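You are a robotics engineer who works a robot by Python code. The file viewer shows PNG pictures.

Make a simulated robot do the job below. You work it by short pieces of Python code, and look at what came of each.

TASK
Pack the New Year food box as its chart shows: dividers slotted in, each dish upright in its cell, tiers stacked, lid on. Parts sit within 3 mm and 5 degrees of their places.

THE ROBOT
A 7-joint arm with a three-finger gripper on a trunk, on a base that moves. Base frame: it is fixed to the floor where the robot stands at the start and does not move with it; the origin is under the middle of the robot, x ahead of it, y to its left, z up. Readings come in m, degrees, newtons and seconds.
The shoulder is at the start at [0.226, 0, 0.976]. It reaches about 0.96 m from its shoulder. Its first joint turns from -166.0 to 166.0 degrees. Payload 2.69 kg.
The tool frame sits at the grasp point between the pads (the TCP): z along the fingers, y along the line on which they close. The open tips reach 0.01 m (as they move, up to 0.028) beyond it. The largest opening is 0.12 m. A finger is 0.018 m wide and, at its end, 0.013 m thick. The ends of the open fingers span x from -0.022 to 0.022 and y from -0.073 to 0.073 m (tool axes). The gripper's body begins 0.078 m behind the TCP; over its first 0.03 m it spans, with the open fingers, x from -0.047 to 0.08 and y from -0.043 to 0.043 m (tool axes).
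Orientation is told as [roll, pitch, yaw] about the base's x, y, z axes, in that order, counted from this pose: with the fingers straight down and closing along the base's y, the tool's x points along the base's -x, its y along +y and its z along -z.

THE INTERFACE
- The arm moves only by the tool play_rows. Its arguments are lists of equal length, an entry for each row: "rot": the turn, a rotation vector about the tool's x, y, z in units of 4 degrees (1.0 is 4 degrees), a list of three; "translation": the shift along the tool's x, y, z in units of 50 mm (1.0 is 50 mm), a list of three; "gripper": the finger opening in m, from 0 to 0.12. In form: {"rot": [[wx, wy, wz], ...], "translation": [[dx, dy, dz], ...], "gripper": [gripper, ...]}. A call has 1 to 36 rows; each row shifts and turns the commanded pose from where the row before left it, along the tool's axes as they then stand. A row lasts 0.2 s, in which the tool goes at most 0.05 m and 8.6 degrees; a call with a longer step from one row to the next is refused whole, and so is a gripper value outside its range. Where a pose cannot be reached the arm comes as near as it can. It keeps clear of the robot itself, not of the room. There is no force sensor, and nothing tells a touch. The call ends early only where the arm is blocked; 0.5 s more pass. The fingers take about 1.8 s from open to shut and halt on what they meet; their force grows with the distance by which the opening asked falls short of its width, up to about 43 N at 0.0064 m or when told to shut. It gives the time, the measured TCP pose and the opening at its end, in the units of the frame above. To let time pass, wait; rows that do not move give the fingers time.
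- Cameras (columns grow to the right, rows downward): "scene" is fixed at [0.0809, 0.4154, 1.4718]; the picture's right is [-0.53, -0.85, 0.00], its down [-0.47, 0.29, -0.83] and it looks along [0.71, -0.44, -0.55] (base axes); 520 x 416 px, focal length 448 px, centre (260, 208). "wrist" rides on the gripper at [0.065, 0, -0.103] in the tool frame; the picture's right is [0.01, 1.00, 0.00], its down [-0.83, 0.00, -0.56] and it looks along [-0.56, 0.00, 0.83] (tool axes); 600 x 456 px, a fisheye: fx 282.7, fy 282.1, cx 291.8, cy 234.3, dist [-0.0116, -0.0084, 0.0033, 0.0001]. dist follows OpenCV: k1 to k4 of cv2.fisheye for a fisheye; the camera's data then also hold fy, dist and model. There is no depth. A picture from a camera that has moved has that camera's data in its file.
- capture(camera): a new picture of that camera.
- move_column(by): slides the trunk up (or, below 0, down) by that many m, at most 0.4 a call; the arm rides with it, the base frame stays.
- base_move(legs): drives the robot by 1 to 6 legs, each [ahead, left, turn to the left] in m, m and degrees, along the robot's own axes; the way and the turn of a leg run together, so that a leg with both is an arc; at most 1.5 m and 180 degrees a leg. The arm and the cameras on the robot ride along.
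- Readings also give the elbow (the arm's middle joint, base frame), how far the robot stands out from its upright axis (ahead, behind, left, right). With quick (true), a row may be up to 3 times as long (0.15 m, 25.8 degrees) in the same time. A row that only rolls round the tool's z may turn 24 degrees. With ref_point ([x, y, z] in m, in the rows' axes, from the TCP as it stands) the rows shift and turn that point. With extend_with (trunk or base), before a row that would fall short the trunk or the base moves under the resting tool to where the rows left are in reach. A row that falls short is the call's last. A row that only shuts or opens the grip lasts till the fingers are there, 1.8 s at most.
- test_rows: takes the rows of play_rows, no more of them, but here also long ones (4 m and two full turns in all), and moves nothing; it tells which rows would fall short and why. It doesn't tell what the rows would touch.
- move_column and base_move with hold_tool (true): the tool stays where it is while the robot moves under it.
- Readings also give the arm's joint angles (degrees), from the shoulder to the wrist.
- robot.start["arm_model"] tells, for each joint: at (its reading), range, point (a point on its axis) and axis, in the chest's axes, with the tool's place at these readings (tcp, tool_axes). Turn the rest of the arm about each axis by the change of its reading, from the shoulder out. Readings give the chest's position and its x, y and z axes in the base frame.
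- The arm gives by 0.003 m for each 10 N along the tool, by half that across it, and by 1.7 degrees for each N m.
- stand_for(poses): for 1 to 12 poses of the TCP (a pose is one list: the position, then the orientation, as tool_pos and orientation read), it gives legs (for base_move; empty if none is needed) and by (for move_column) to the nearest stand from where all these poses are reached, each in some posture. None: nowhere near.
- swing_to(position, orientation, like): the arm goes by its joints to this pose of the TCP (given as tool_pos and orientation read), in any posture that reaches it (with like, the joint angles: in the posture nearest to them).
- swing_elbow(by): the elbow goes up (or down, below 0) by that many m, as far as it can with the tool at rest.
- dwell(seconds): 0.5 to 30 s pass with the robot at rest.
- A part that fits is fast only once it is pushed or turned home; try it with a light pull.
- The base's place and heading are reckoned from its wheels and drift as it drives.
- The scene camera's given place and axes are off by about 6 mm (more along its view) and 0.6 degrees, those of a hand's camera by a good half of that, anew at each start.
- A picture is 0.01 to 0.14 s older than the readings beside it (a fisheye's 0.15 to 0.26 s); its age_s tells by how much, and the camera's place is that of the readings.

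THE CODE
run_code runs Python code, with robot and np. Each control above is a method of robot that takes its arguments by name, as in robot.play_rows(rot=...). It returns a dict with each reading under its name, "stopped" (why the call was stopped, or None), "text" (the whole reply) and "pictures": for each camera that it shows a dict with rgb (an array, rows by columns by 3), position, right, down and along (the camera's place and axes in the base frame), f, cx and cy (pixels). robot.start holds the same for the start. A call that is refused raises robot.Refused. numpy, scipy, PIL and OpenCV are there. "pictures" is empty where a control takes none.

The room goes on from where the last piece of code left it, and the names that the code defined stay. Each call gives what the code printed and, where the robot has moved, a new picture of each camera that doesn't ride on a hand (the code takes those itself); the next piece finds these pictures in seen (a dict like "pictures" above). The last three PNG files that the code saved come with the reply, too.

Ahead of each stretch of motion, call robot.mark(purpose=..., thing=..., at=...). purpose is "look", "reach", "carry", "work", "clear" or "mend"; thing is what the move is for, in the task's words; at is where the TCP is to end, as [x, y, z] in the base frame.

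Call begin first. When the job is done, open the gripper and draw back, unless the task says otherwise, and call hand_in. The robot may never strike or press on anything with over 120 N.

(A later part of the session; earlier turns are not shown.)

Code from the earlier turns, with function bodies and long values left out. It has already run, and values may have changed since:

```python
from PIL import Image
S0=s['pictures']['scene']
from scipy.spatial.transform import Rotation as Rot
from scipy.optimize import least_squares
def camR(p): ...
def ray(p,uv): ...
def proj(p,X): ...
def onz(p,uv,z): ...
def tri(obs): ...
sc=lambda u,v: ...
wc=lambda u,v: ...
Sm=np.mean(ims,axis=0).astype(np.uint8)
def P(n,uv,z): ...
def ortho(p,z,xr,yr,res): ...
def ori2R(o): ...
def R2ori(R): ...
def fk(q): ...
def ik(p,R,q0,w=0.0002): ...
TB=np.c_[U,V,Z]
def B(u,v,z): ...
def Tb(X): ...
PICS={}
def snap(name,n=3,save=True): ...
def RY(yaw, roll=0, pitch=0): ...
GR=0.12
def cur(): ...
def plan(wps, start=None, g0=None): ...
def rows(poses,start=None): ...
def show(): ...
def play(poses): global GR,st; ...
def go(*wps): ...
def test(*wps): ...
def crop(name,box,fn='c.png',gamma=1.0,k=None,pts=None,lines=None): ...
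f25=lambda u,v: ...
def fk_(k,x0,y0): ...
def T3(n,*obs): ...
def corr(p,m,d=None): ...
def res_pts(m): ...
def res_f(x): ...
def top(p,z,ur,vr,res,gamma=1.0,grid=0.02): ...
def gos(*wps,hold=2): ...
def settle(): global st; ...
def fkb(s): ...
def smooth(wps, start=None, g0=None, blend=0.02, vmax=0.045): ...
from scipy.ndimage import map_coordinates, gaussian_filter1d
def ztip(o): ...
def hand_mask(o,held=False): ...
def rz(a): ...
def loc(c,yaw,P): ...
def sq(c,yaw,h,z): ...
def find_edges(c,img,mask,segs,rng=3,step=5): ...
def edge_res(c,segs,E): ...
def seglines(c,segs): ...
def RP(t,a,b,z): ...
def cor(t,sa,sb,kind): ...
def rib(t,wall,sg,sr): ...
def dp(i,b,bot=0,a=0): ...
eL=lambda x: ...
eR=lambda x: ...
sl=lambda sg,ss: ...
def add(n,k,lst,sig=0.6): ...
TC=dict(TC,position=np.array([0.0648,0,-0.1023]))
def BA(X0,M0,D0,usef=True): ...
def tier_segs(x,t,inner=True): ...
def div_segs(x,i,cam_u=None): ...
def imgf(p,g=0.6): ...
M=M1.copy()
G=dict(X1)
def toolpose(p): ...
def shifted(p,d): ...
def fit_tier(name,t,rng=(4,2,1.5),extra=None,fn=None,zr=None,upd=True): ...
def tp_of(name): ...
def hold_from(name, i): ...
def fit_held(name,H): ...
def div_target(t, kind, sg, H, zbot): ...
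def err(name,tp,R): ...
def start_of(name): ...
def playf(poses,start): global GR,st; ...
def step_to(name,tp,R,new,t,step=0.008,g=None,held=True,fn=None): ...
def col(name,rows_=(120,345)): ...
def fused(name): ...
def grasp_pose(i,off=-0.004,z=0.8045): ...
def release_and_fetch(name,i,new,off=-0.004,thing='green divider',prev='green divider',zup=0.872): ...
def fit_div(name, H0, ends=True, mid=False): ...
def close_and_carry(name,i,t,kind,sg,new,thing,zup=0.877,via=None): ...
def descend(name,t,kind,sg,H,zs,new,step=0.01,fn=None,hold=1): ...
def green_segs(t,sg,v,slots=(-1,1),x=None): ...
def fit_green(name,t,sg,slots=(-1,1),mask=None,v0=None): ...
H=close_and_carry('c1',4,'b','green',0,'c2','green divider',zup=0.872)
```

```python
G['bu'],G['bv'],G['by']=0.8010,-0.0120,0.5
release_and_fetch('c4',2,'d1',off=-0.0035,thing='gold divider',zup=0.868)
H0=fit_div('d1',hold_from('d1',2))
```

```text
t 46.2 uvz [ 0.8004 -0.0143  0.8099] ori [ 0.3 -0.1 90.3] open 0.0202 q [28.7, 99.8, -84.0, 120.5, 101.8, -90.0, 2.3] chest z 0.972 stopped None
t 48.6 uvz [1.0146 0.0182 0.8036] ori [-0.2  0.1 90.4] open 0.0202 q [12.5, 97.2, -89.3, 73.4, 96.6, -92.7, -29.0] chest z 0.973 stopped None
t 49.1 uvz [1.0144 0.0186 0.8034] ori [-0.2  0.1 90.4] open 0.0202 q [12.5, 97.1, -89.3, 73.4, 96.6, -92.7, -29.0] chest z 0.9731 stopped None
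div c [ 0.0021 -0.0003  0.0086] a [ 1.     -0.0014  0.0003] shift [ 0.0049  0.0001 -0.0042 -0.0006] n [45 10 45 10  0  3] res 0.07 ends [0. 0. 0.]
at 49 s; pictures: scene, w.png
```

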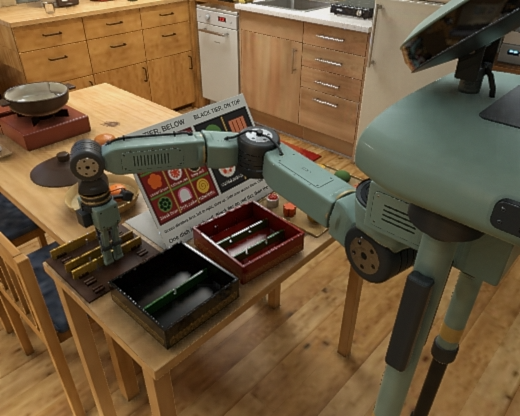

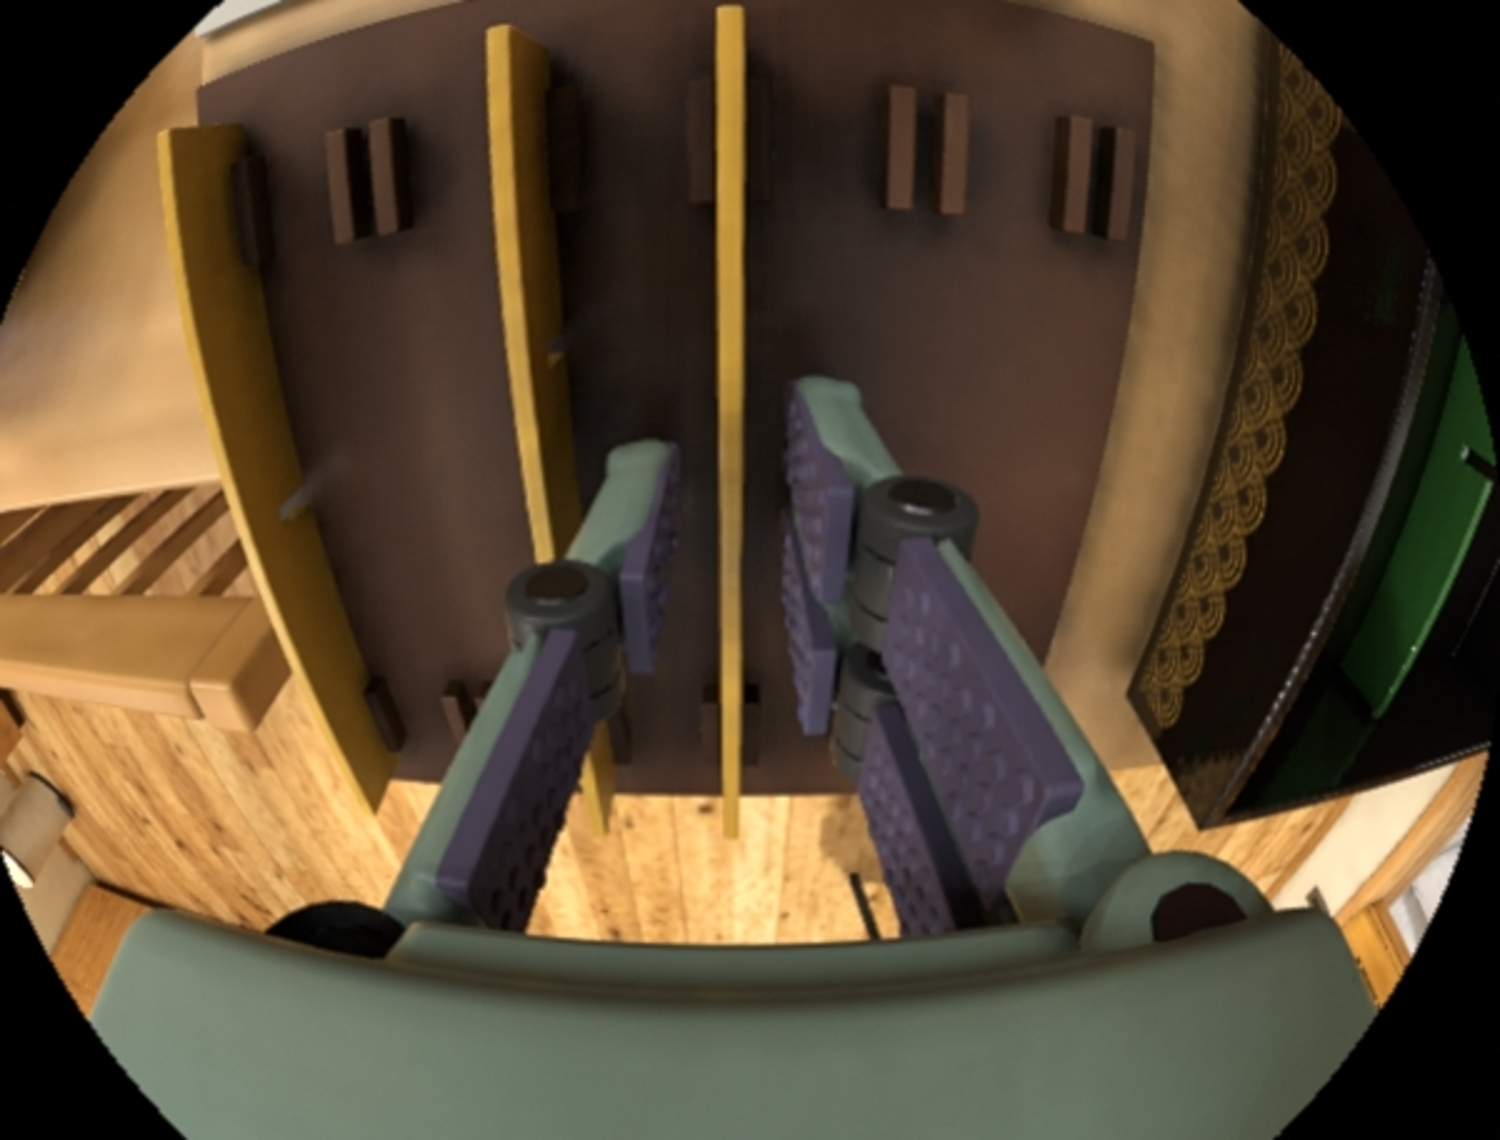

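```python
def fit_div(name,H0,L=None):
    p=PICS[name]; c=corr(TC,M); img=imgf(p,0.8); L=L or G['L']; cc,a=H0['c'].copy(),H0['a'].copy()
    def peak(pr,lo_,hi_):
        g=np.linalg.norm(gaussian_filter1d(pr,0.7,axis=0,order=1,mode='nearest'),axis=1)
        lo_=max(1,int(round(lo_))); hi_=min(len(g)-2,int(round(hi_))); j=lo_+np.argmax(g[lo_:hi_+1])
        return j+np.clip(0.5*(g[j-1]-g[j+1])/(g[j-1]-2*g[j]+g[j+1]+1e-9),-.6,.6),g[j]
    rgb=p['rgb'].astype(float)
    # rough centre line by colour
    pts=[]
    for row in range(90,140,5):
        s_=rgb[row,270:316,1]-rgb[row,270:316,2]; s_=np.clip(s_-0.5*s_.max(),0,None); pts.append((270+(s_*np.arange(46)).sum()/s_.sum(),row))
    onp=lambda pts,z:(lambda d:c['position']+d*((z-c['position'][2])/d[:,2])[:,None])(ray(c,pts))
    X=onp(pts,cc[2]); cc[1]+=np.median(X[:,1]-cc[1]-a[1]*(X[:,0]-cc[0]))
    for it in range(2):
        mids=[]
        for l in np.r_[np.linspace(0.03-cc[0],min(0.085,0.08-cc[0]),20),np.linspace(-0.086,-0.058-cc[0],12)]:
            e=proj(c,[cc+a*l-[0,.002,0],cc+a*l+[0,.002,0]]); row=int(round(e[0,1])); pr=img[row-1:row+2].mean(0)
            mids.append(((peak(pr,e[0,0]-1.6,e[0,0]+1.6)[0]+peak(pr,e[1,0]-1.6,e[1,0]+1.6)[0])/2,row))
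        X=onp(mids,cc[2]); v=least_squares(lambda v:(X[:,1]-v[0]-v[1]*(X[:,0]-cc[0]))*1e4,[cc[1],a[1]],loss='soft_l1',x_scale=1e-3).x; cc[1],a[1]=v
    e=proj(c,[cc+a*L,cc-a*L]); ob=[]
    for k in (0,1):
        x=int(round(e[k,0])); pr=img[:,x-1:x+2].mean(1); ob.append(peak(pr,e[k,1]-4,e[k,1]+4))
    def f(v): 
        c2_=cc+[v[0],0,v[1]]; return np.r_[(proj(c,[c2_+a*L,c2_-a*L])[:,1]-[ob[0][0],ob[1][0]])/0.3,v[1]/0.002]
    v=least_squares(f,[0,0],x_scale=1e-3).x; cc=cc+[v[0],0,v[1]]
    print('div c',cc,'a',a,'shift',cc-H0['c'],'end rows',np.round(ob,1).tolist()); return dict(c=cc,a=a)
fit_div('c1',hold_from('c1',4)); fit_div('b1',hold_from('b1',1)); H0=fit_div('d1',hold_from('d1',2))
```

```text
div c [-0.0036 -0.0002  0.0146] a [ 1.      0.0005 -0.0012] shift [ 0.0004  0.0004 -0.0006] end rows [[4.2, 31.3], [332.7, 77.1]]
div c [-0.0054  0.0027  0.0129] a [ 1.      0.0002 -0.0023] shift [ 0.0013 -0.0001 -0.    ] end rows [[7.7, 30.4], [336.2, 45.3]]
div c [-0.003  -0.0003  0.0122] a [ 1.     -0.0016  0.0003] shift [-0.0002  0.0001 -0.0005] end rows [[1.7, 66.2], [335.2, 25.2]]
at 49 s; pictures: none, as the robot has not moved
```

```python
H=close_and_carry('d1',2,'r','gold',-1,'d2','gold divider',zup=0.875)
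for sg in(1,-1): fit_green('d2','r',sg)
```

```text
div c [-0.003  -0.0003  0.0122] a [ 1.     -0.0016  0.0003] shift [-0.0002  0.0001 -0.0005] end rows [[1.7, 66.2], [335.2, 25.2]]
t 50.0 uvz [1.0144 0.0186 0.8033] ori [-0.2  0.1 90.4] open 0.0039 q [12.5, 97.1, -89.3, 73.4, 96.5, -92.7, -29.0] chest z 0.9731 stopped None
t 53.7 uvz [ 0.8064 -0.2783  0.8621] ori [-0.2 -0.2 -5.3] open 0.0039 q [74.5, 105.8, -76.6, 129.3, 110.3, -90.0, 62.2] chest z 0.9791 stopped None
t 54.2 uvz [ 0.8063 -0.2782  0.862 ] ori [-0.2 -0.3 -5.2] open 0.0039 q [74.6, 105.8, -76.6, 129.3, 110.3, -90.0, 62.2] chest z 0.979 stopped None
div c [-0.0031 -0.0003  0.0117] a [1.     0.0013 0.0003] shift [-0.0001 -0.0001 -0.0005] end rows [[1.6, 54.9], [335.9, 42.1]]
tier r [ 0.811  -0.2473 -5.3829] dz -0.0005 tilt [-0.04  0.01] n [39 44  1 43 57 43  0 41] med|r| 0.38 change [-0.0012 -0.      0.2171]
c.png k 3 origin 60 0
to go mm [-1.7  0.1 -0.9] deg [ 0.08  0.19 -0.19]
d2 green 1 across 0.3 along 0.0 yaw -0.02 dz 0.0 [ 3  0 11  2  0  9] []
d2 green -1 across -0.0 along 0.6 yaw -0.02 dz -0.1 [20 22 16 20 22 16  0  0  3  3] [-0.  -0.  -0.1 -0.   0.   0.1]
at 54 s; pictures: scene, c.png
```

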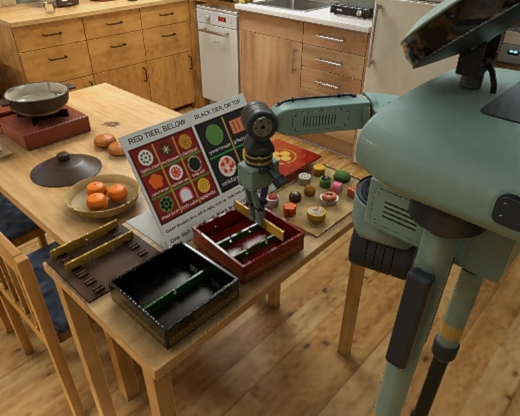

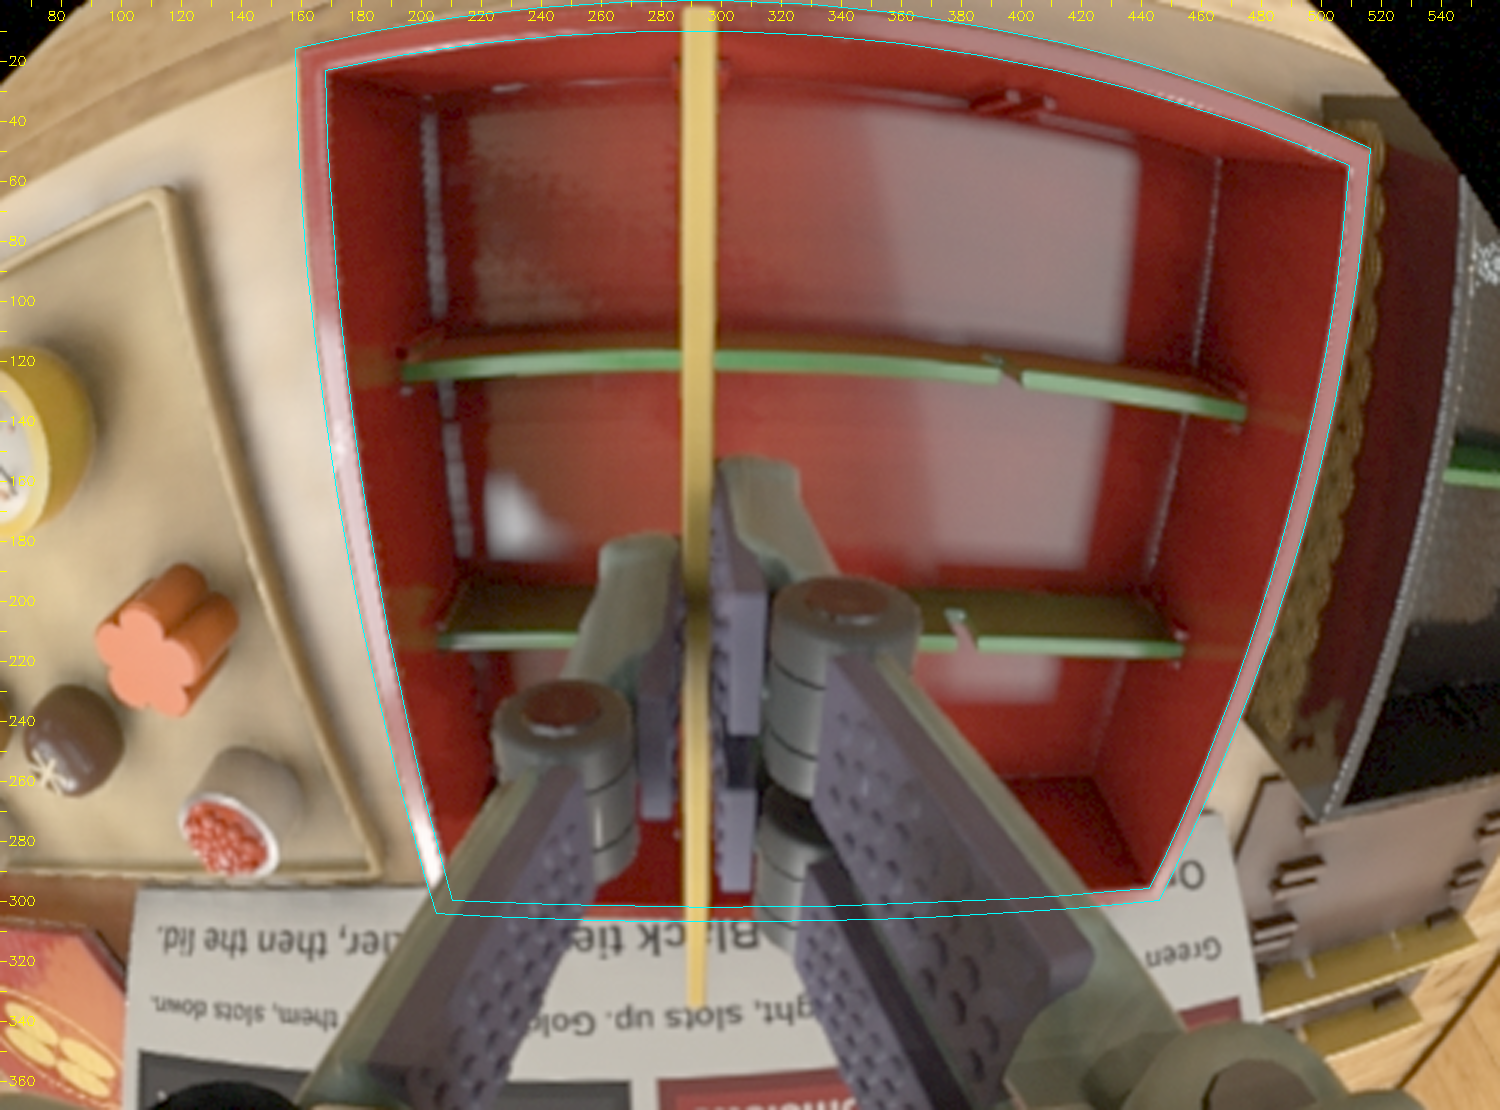

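```python
OFF=np.zeros(2)
def div_target(t,kind,sg,H,zbot):
    ty=G[t+'y']; off=np.array([sg*G['g'],0,zbot+G['hd']] if kind=='green' else [0,sg*G['g'],zbot+G['hd']])+np.r_[OFF,0]
    c=loc((G[t+'u'],G[t+'v']),ty,off); Rn=ori2R([0,0,ty+(90 if kind=='green' else 0)])
    a=H['a']/np.linalg.norm(H['a']); ax=np.cross(a,[1,0,0]); R=Rn@Rot.from_rotvec(ax).as_matrix()
    return c-R@H['c'],R
OFF[:]=[0.0002,0.0003]
H=descend('d2','r','gold',-1,H,[G['zr']+0.002,0.7980],'d3',fn='c.png')
for sg in(1,-1): fit_green('d3','r',sg)
```

```text
t 55.6 uvz [ 0.8058 -0.2775  0.8353] ori [-0.2  0.2 -5.7] open 0.0039 q [74.2, 104.1, -80.1, 130.6, 107.2, -88.5, 63.3] chest z 0.979 stopped None
t 56.1 uvz [ 0.8059 -0.2776  0.8355] ori [-0.2  0.1 -5.7] open 0.0039 q [74.3, 104.1, -80.0, 130.6, 107.1, -88.5, 63.3] chest z 0.979 stopped None
div c [-0.0034 -0.0003  0.0114] a [1.     0.0025 0.0003] shift [-0.0003 -0.0001 -0.0003] end rows [[2.2, 79.5], [336.6, 21.2]]
tier r [ 0.8114 -0.2479 -5.246 ] dz -0.0002 tilt [-0.04 -0.02] n [21 46  2 42 45 45  2 41] med|r| 0.46 change [ 0.0004 -0.0006  0.1369]
c.png k 3 origin 60 0
to go mm [ 0.   0.5 -0.3] deg [ 0.19 -0.26  0.45]
d3 green 1 across -0.0 along 0.0 yaw 0.22 dz 0.0 [ 0  0 10  0  0  8] []
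d3 green -1 across 0.1 along 1.0 yaw 0.02 dz -0.6 [23 25 17 23 25 17  0  0  3  3] [-0.  -0.2 -0.3  0.1  0.2  0.2]
at 56 s; pictures: scene, c.png
```

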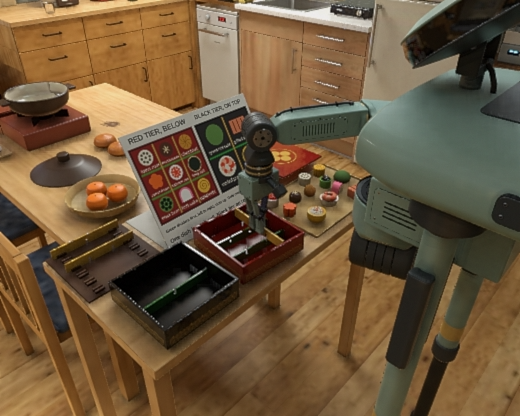

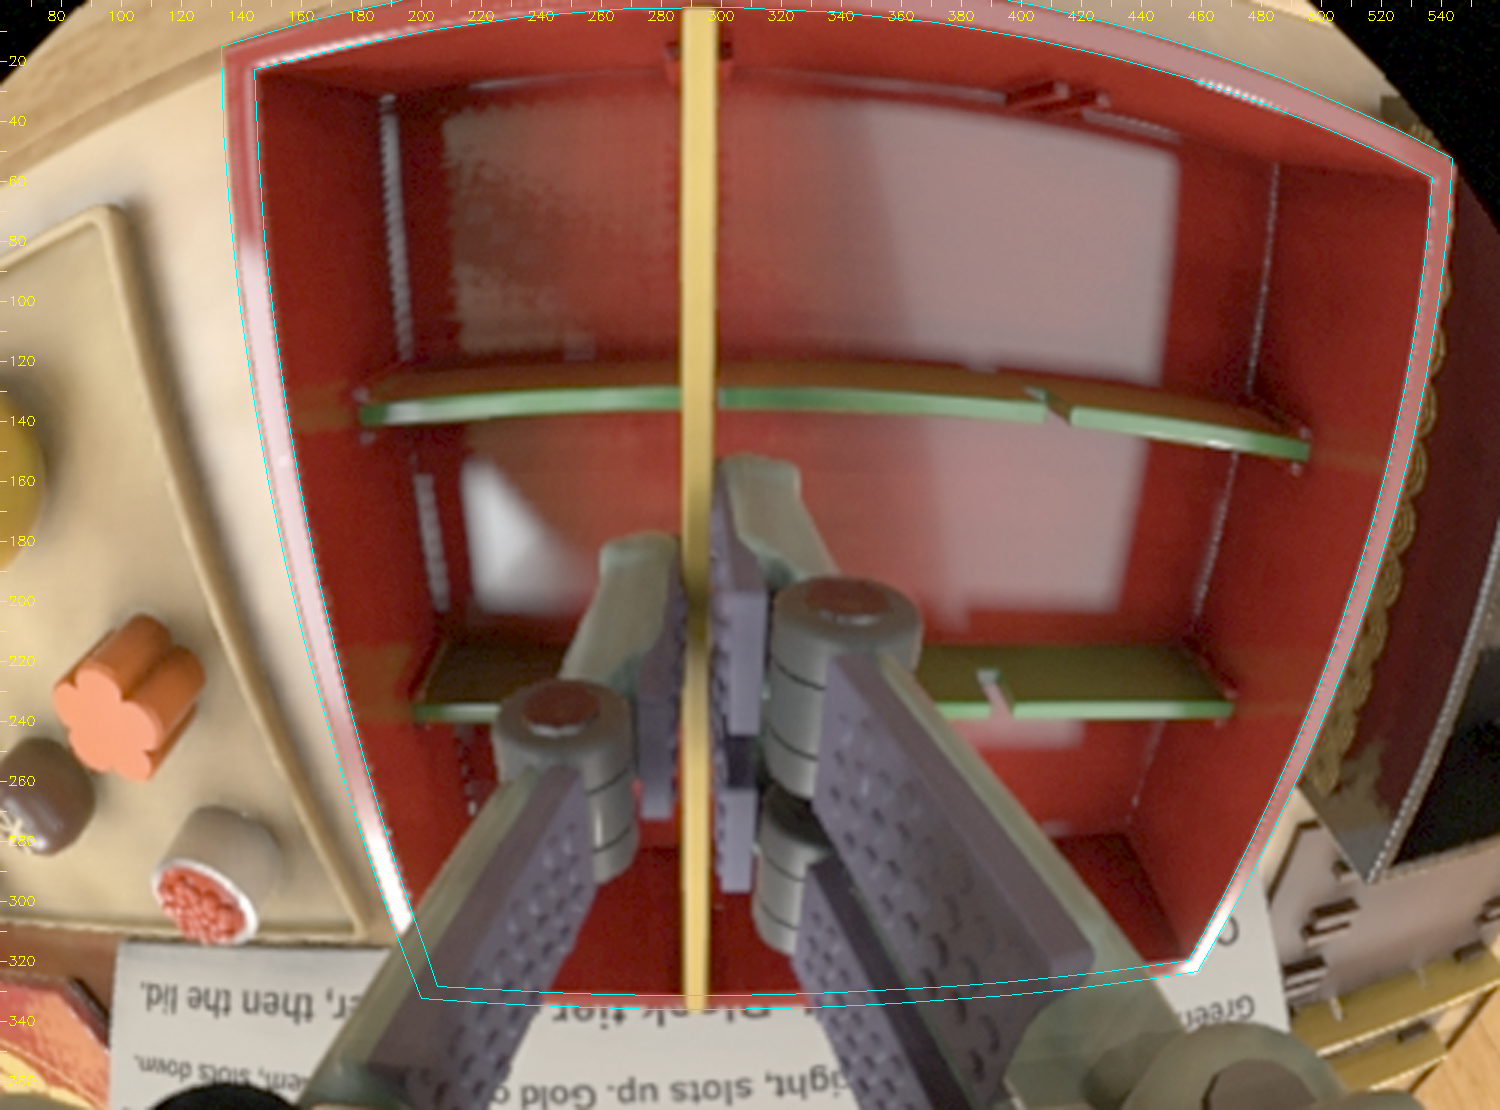

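```python
p=PICS['d3']; c=corr(p,M,p['d'])
ribs=[rib('r',w_,sg,sr)(G) for w_ in('near','far','left','right') for sg in(-1,1) for sr in(-1,1)]
pts=proj(c,np.array(ribs)@TB.T)
crop('d3',(265,0,325,50),'c.png',0.6,k=14,pts=pts)
L_=seglines(c,green_segs('r',-1,np.zeros(4))[-4:]+green_segs('r',1,np.zeros(4))[-4:])
crop('d3',(270,110,430,250),'d.png',0.6,k=8,lines=L_)
crop('d3',(265,270,325,345),'e.png',0.4,k=12,pts=pts)
```

```text
c.png k 14 origin 265 0
d.png k 8 origin 270 110
e.png k 12 origin 265 270
at 56 s; pictures: c.png, d.png, e.png
```

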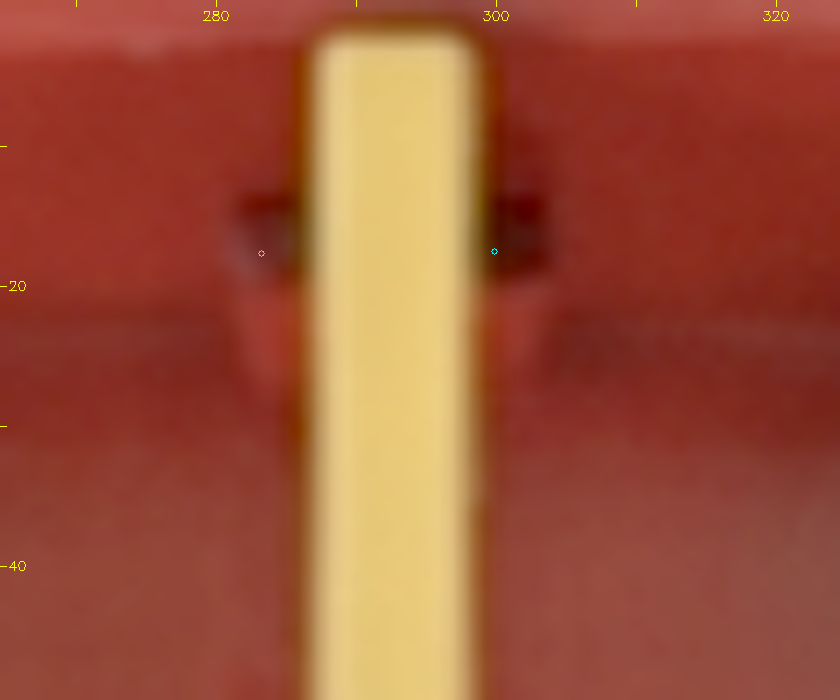

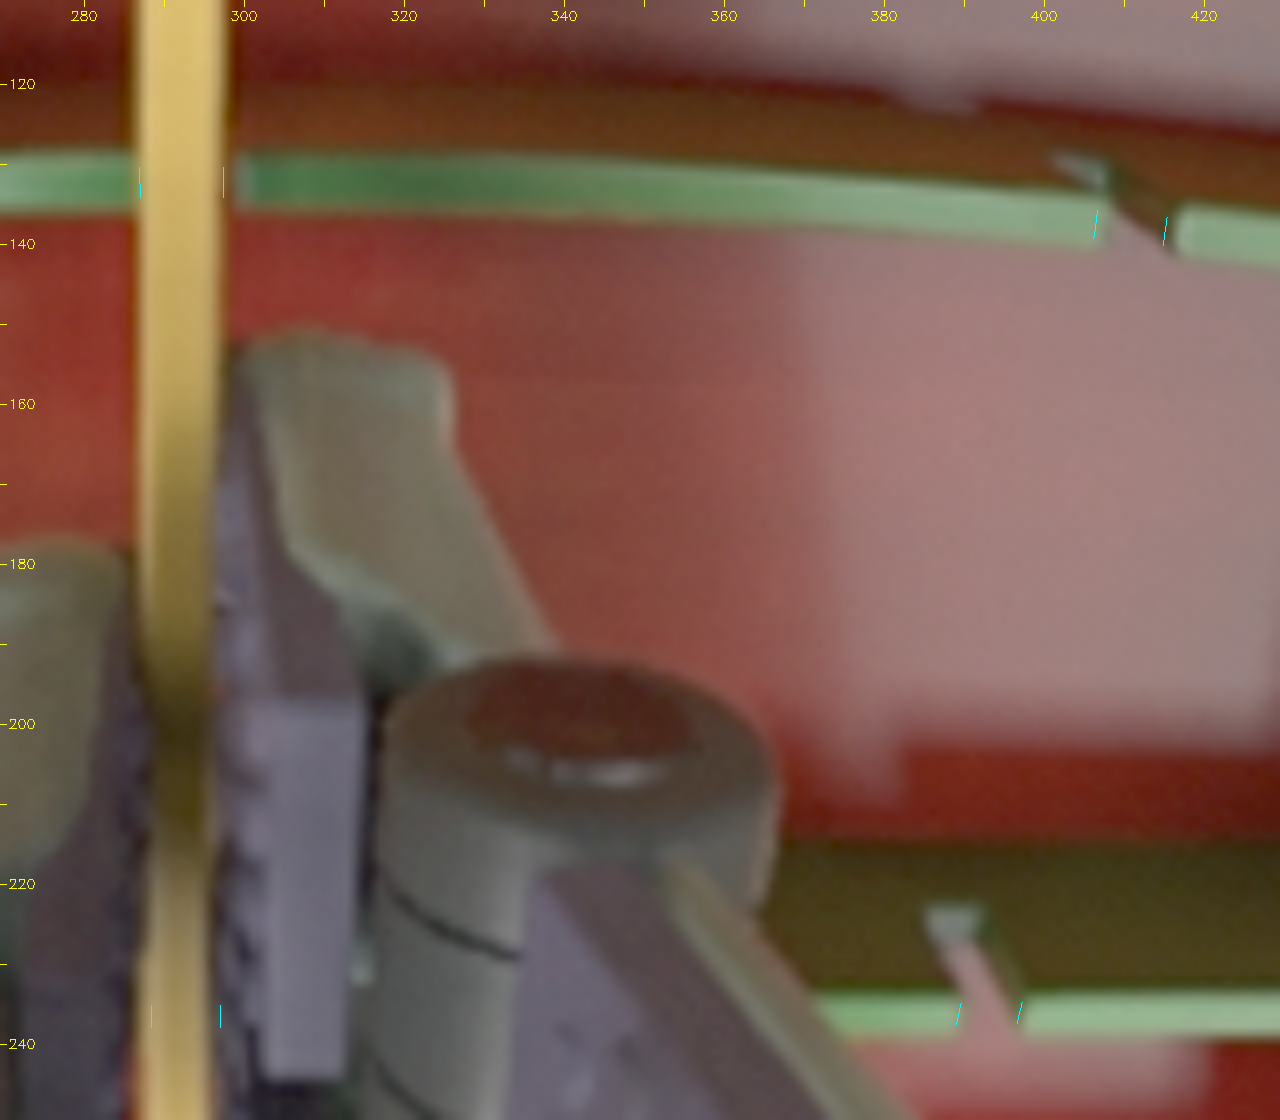

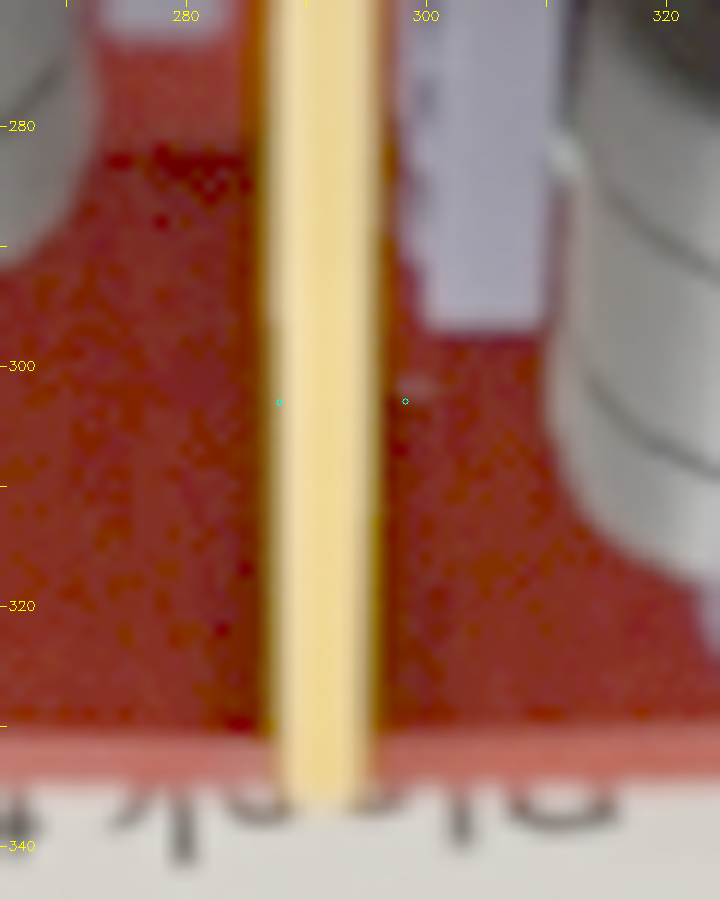

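```python
OFF[:]=[0.0001,0.0006]; H['c'][0]=-0.0032; H['c'][2]=0.0118
descend('d3','r','gold',-1,H,[0.7975,0.784],'d4',step=0.007)
for sg in(1,-1): fit_green('d4','r',sg)
p=PICS['d4']; c=corr(p,M,p['d'])
L_=seglines(c,green_segs('r',-1,np.zeros(4))[-4:]+green_segs('r',1,np.zeros(4))[-4:])
crop('d4',(250,0,450,345),'d.png',0.6,k=4,lines=L_)
```

```text
t 57.2 uvz [ 0.806  -0.2767  0.8213] ori [ 0.3 -0.3 -5.2] open 0.0039 q [74.3, 102.8, -81.8, 131.6, 104.9, -87.3, 63.4] chest z 0.979 stopped None
t 57.7 uvz [ 0.806  -0.2767  0.8216] ori [ 0.3 -0.3 -5.2] open 0.0039 q [74.3, 102.8, -81.8, 131.6, 104.9, -87.3, 63.5] chest z 0.979 stopped None
div c [-0.0039 -0.0003  0.0112] a [1.     0.0034 0.0003] shift [-0.0007 -0.     -0.0006] end rows [[3.2, 32.7], [337.2, 58.0]]
tier r [ 0.8111 -0.2473 -5.239 ] dz -0.0009 tilt [-0.04  0.02] n [11 38  8 41 19 43  8 12] med|r| 0.45 change [-0.0003  0.0007  0.007 ]
to go mm [ 0.7  0.7 -0.3] deg [-0.22  0.13  0.17]
d4 green 1 across 0.3 along 0.0 yaw 0.46 dz 0.0 [0 0 9 0 0 7] []
d4 green -1 across 0.1 along 0.8 yaw 0.22 dz -0.7 [25 27 17 25 20 17  0  0  3  3] [-0.  -0.1 -0.2  0.1  0.1  0.2]
d.png k 4 origin 250 0
at 58 s; pictures: scene, d.png
```

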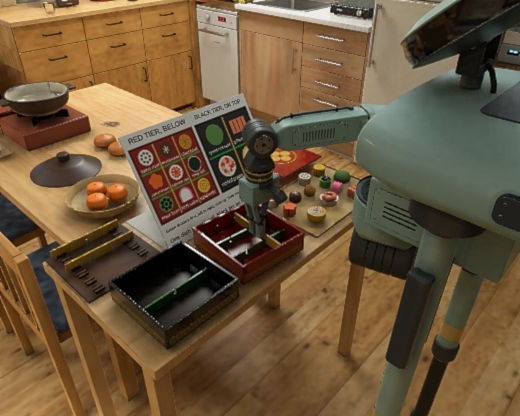

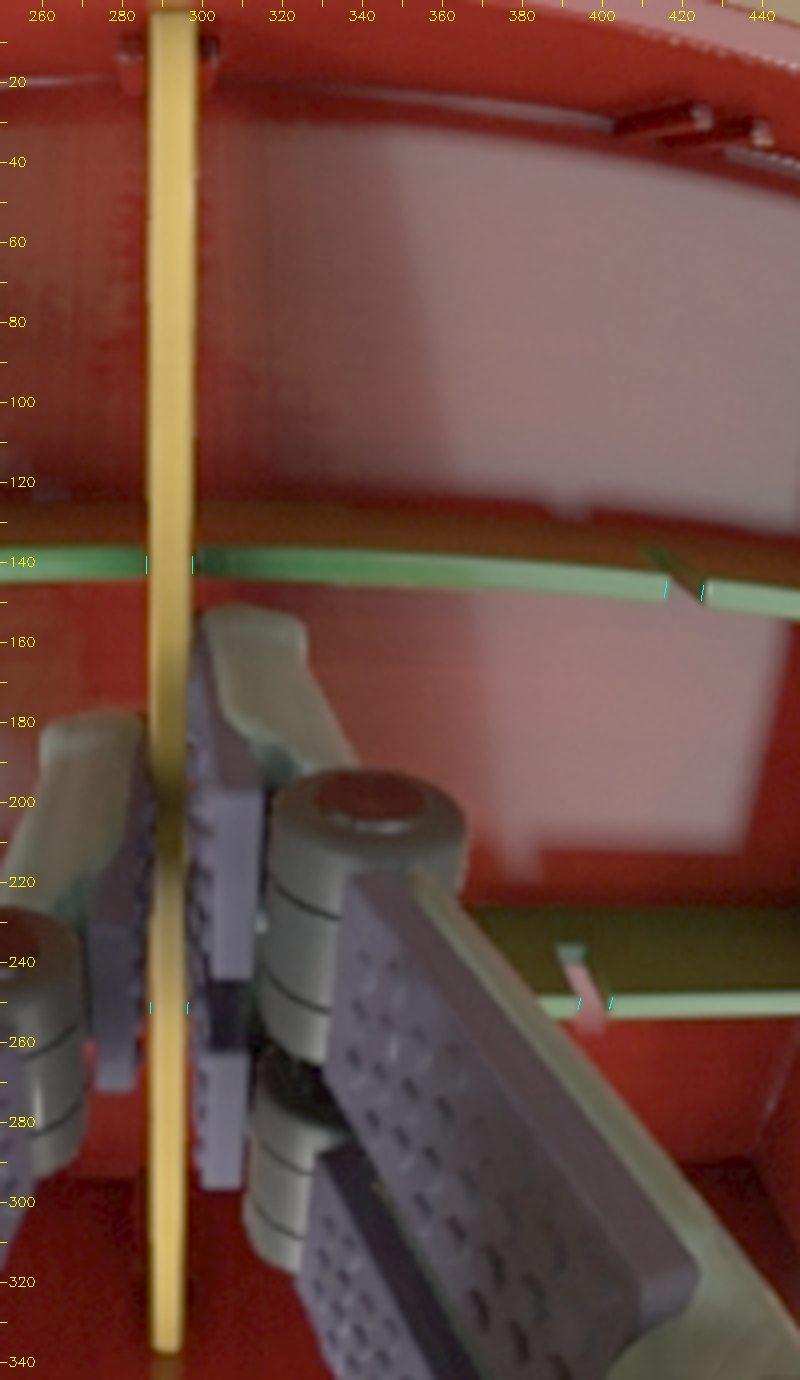

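```python
def push_down(name,dz,new,t,dab=(0,0),step=0.005,fn='c.png'):
    s0=start_of(name); d=TB@rz(G[t+'y'])@np.r_[dab,0]
    playf(plan([(s0[0]+d-[0,0,0.001],s0[1],GR,step),(s0[0]+d-[0,0,dz],s0[1],GR,step)],s0),s0); settle(); snap(new,n=2,save=False)['held']=True
    H2=fit_div(new,H); fit_tier(new,t,rng=(3,2,1.5),fn=fn); a,R=tp_of(new); print('divider bottom z',(a+R@H2['c'])[2]-G['hd'])
push_down('d4',0.0153,'d5','r',(0,0.0002))
```

```text
t 58.9 uvz [ 0.8049 -0.2781  0.8072] ori [ 0.2  0.4 -5.2] open 0.0039 q [74.0, 102.8, -83.8, 131.4, 104.1, -86.1, 63.2] chest z 0.9754 stopped None
t 59.4 uvz [ 0.8048 -0.278   0.8071] ori [ 0.2  0.5 -5.2] open 0.0039 q [74.0, 102.8, -83.9, 131.4, 104.1, -86.1, 63.1] chest z 0.9753 stopped None
div c [-0.0035 -0.0003  0.0114] a [1.     0.003  0.0003] shift [-0.0003  0.     -0.0004] end rows [[2.4, 45.3], [336.6, 41.3]]
tier r [ 0.8096 -0.2472 -5.6461] dz -0.0007 tilt [-0.03  0.04] n [ 0 36  0 41  7 39  0 23] med|r| 0.69 change [-0.0015  0.0001 -0.4071]
c.png k 3 origin 60 0
divider bottom z 0.7710416476984684
at 59 s; pictures: scene, c.png
```

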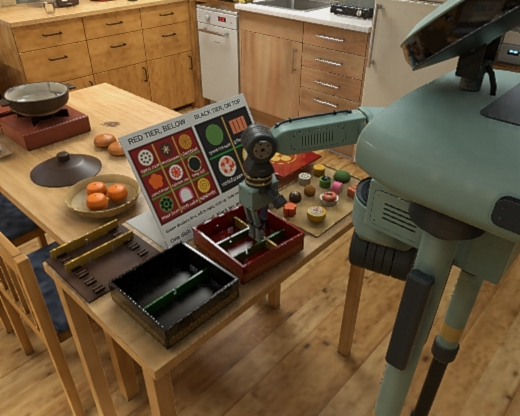

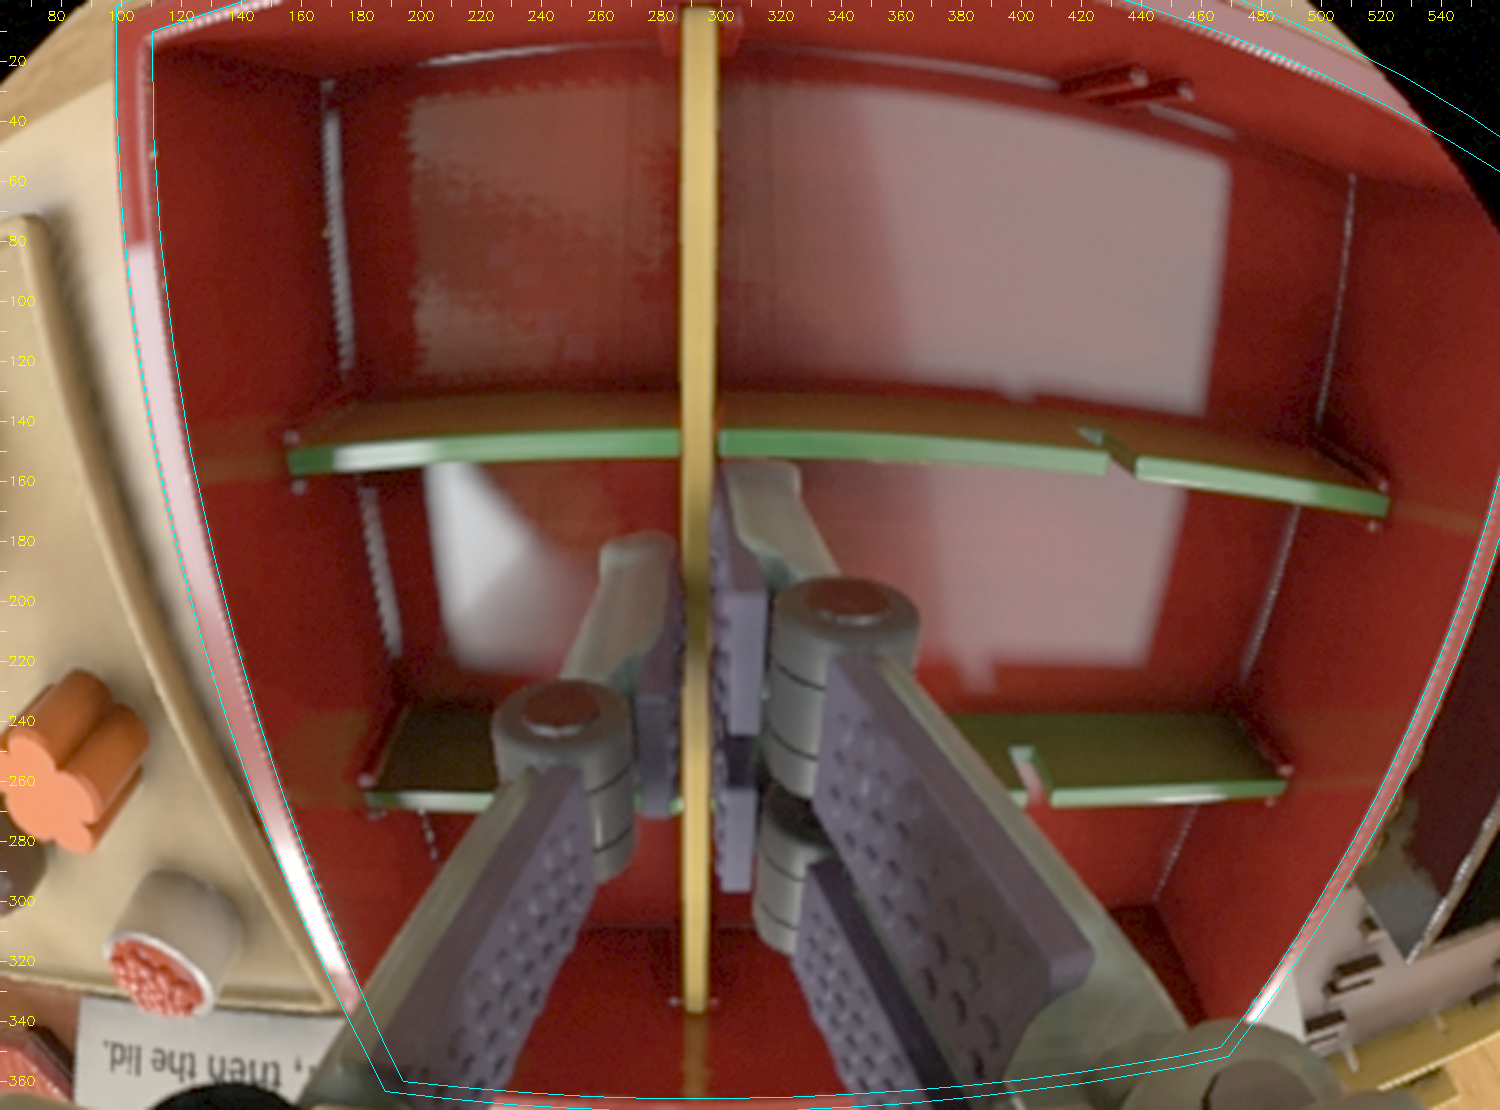

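```python
G['ru'],G['rv'],G['ry']=0.8112,-0.2473,-5.4
release_and_fetch('d5',3,'e1',off=-0.004,thing='gold divider',prev='gold divider',zup=0.868)
H0=fit_div('e1',hold_from('e1',3))
```

```text
t 60.2 uvz [ 0.8044 -0.2774  0.8056] ori [ 0.3 -0.2 -5.1] open 0.0199 q [74.3, 102.7, -83.9, 132.0, 103.4, -85.7, 63.4] chest z 0.9752 stopped None
t 64.2 uvz [1.0495 0.0199 0.8048] ori [-0.5 -0.2 90.9] open 0.0199 q [8.6, 96.1, -89.1, 63.4, 94.8, -93.1, -35.5] chest z 0.9758 stopped None
t 64.7 uvz [1.0495 0.0198 0.8052] ori [-0.5 -0.2 90.8] open 0.0199 q [8.6, 96.2, -89.1, 63.4, 94.8, -93.1, -35.5] chest z 0.9758 stopped None
div c [-0.0021 -0.0001  0.0142] a [ 1.      0.0041 -0.0026] shift [ 0.0004 -0.0012 -0.0013] end rows [[0.7, 51.9], [331.8, 20.8]]
at 65 s; pictures: scene, w.png
```

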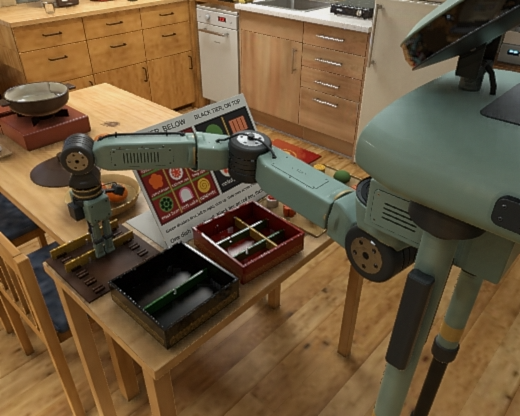

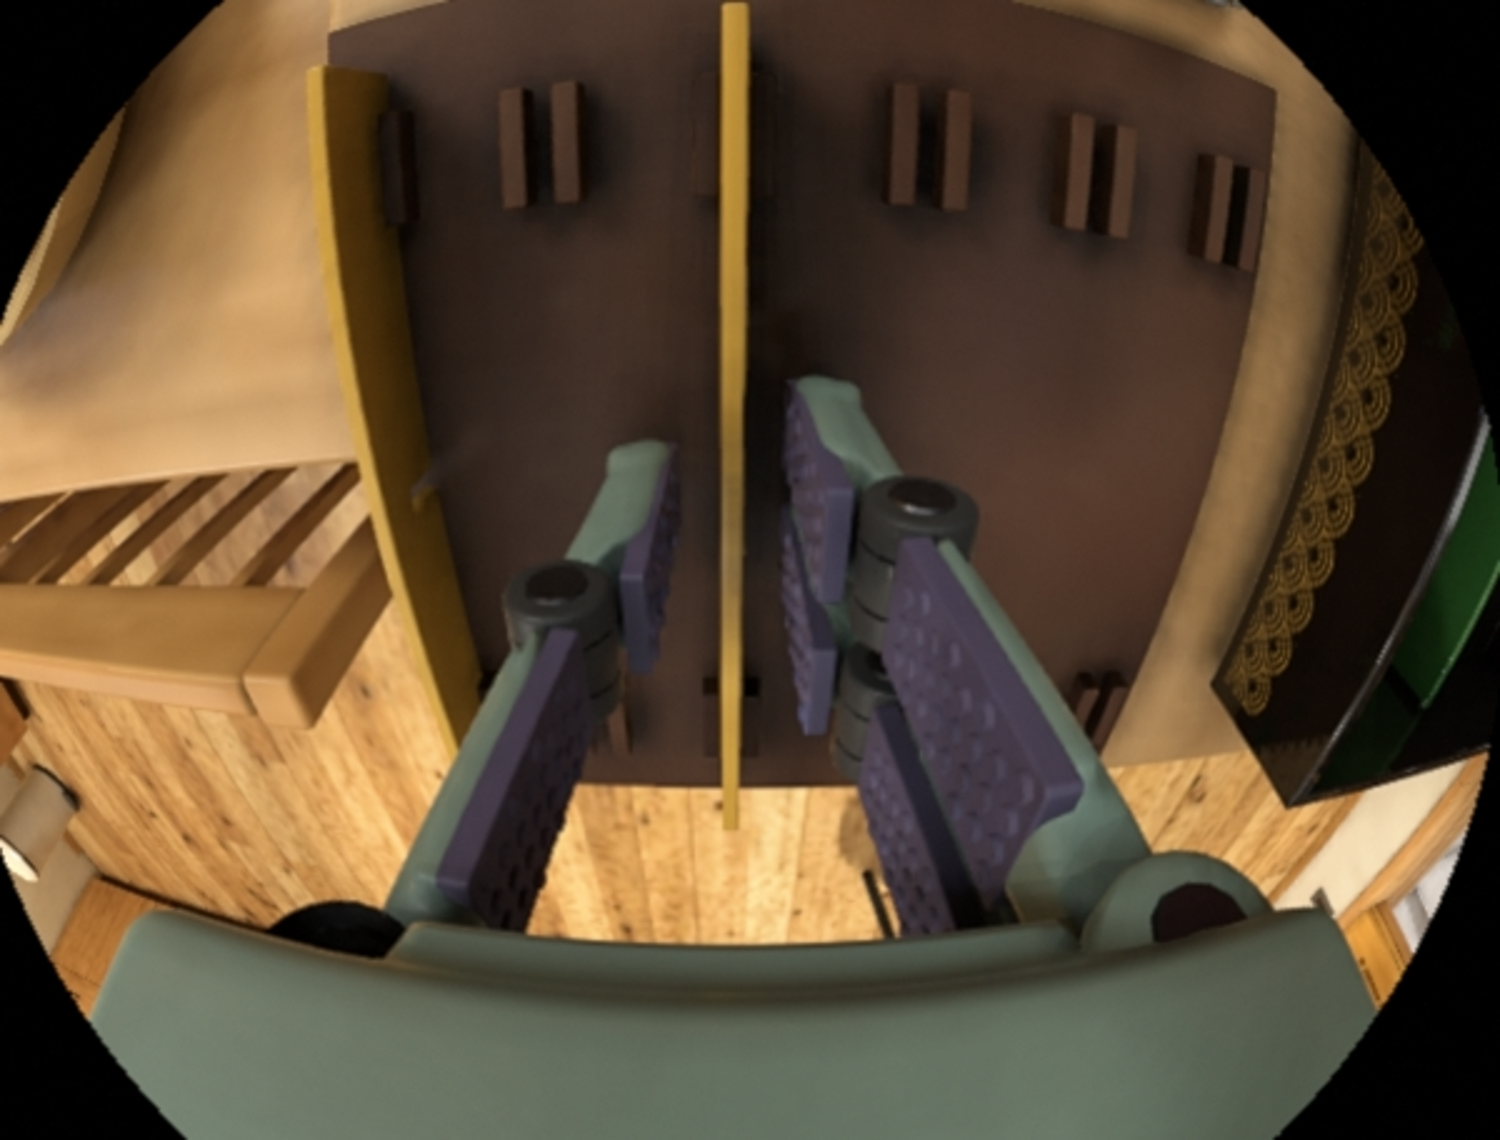

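```python
OFF[:]=[0.0001,0.0004]
Hr=dict(c=H0['c'].copy(),a=H0['a'].copy())
H=close_and_carry('e1',3,'r','gold',1,'e2','gold divider',zup=0.875)
for sg in(1,-1): fit_green('e2','r',sg)
```

```text
div c [-0.0021 -0.0001  0.0142] a [ 1.      0.0041 -0.0026] shift [ 0.0004 -0.0012 -0.0013] end rows [[0.7, 51.9], [331.8, 20.8]]
t 65.6 uvz [1.0495 0.0198 0.8051] ori [-0.5 -0.2 90.8] open 0.0041 q [8.6, 96.1, -89.1, 63.4, 94.8, -93.1, -35.5] chest z 0.9758 stopped None
t 69.1 uvz [ 0.8115 -0.2166  0.8626] ori [-0.1 -0.1 -5.5] open 0.0041 q [64.5, 108.0, -77.1, 128.6, 111.7, -88.6, 71.6] chest z 0.9749 stopped None
t 69.6 uvz [ 0.8116 -0.2162  0.8627] ori [-0.1 -0.2 -5.4] open 0.0041 q [64.5, 108.0, -77.1, 128.6, 111.7, -88.6, 71.5] chest z 0.9749 stopped None
div c [-0.0022 -0.0004  0.0143] a [ 1.      0.0026 -0.0026] shift [-0.0001 -0.0002  0.0001] end rows [[0.9, 44.4], [331.7, 20.8]]
tier r [ 0.8098 -0.2474 -5.2056] dz -0.0014 tilt [0.02 0.03] n [48 34  3 50 57 31  2 49] med|r| 0.20 change [-0.0014 -0.0001  0.1944]
c.png k 3 origin 60 0
to go mm [ 0.4 -0.1  0.1] deg [ 0.19 -0.01  0.4 ]
e2 green 1 across 0.4 along -1.1 yaw -0.07 dz 0.0 [14  5  0 14  4  0  3  3] [ 2.2 -0.   2.2 -0.3 -0.3 -0.3]
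e2 green -1 across 0.3 along -1.0 yaw -0.01 dz -0.2 [16 21 19 15 21 19  3  3] [ 0.2  0.3  0.3 -0.3 -0.3 -0.2]
at 70 s; pictures: scene, c.png
```

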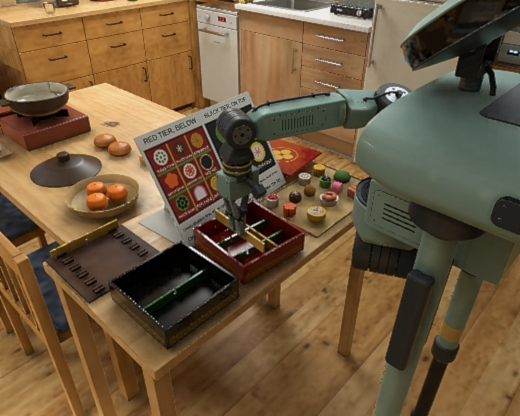

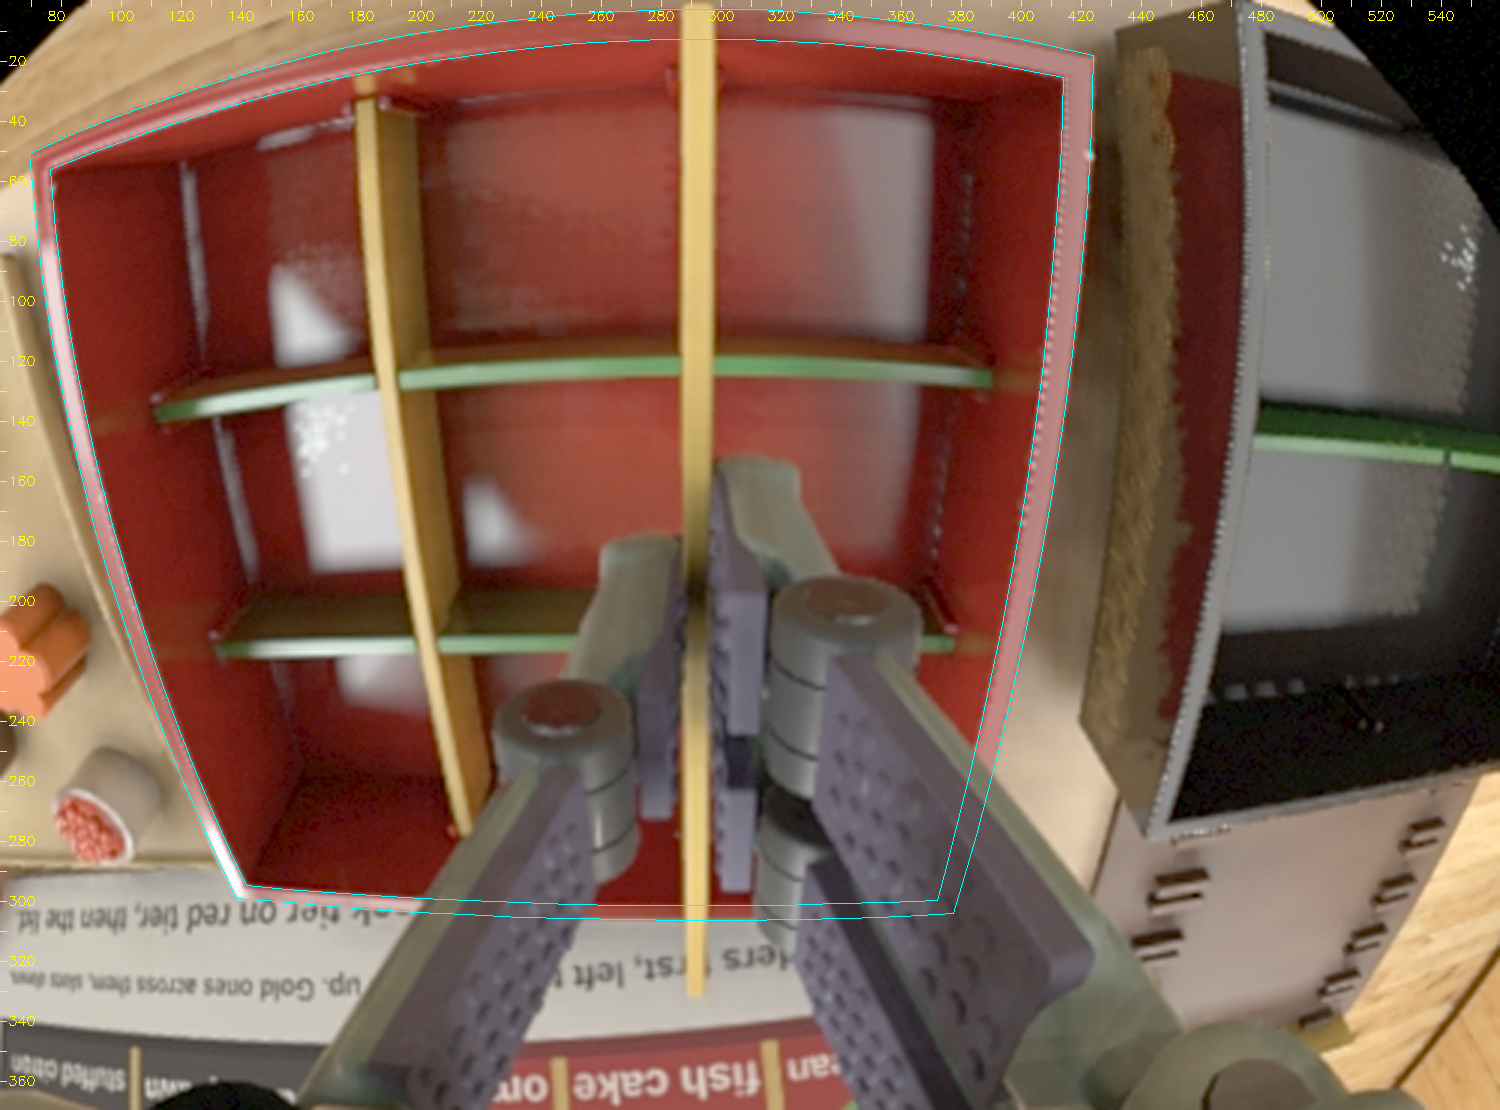

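```python
def scene(n=4):
    ps=[robot.capture(camera='scene')['pictures']['scene'] for _ in range(n)]
    return dict(ps[-1],rgb=np.mean([p['rgb'] for p in ps],axis=0).round().astype(np.uint8))
S1=scene(); S0m=dict(S0,rgb=Sm)
crop(S0m,(100,80,390,270),'c.png',0.8,k=5); crop(S1,(100,80,390,270),'d.png',0.8,k=5)
Image.fromarray(PICS['e2']['rgb']).resize((1500,1140),Image.BICUBIC).save('e.png')
```

```text
c.png k 5 origin 100 80
d.png k 5 origin 100 80
at 70 s; pictures: c.png, d.png, e.png
```

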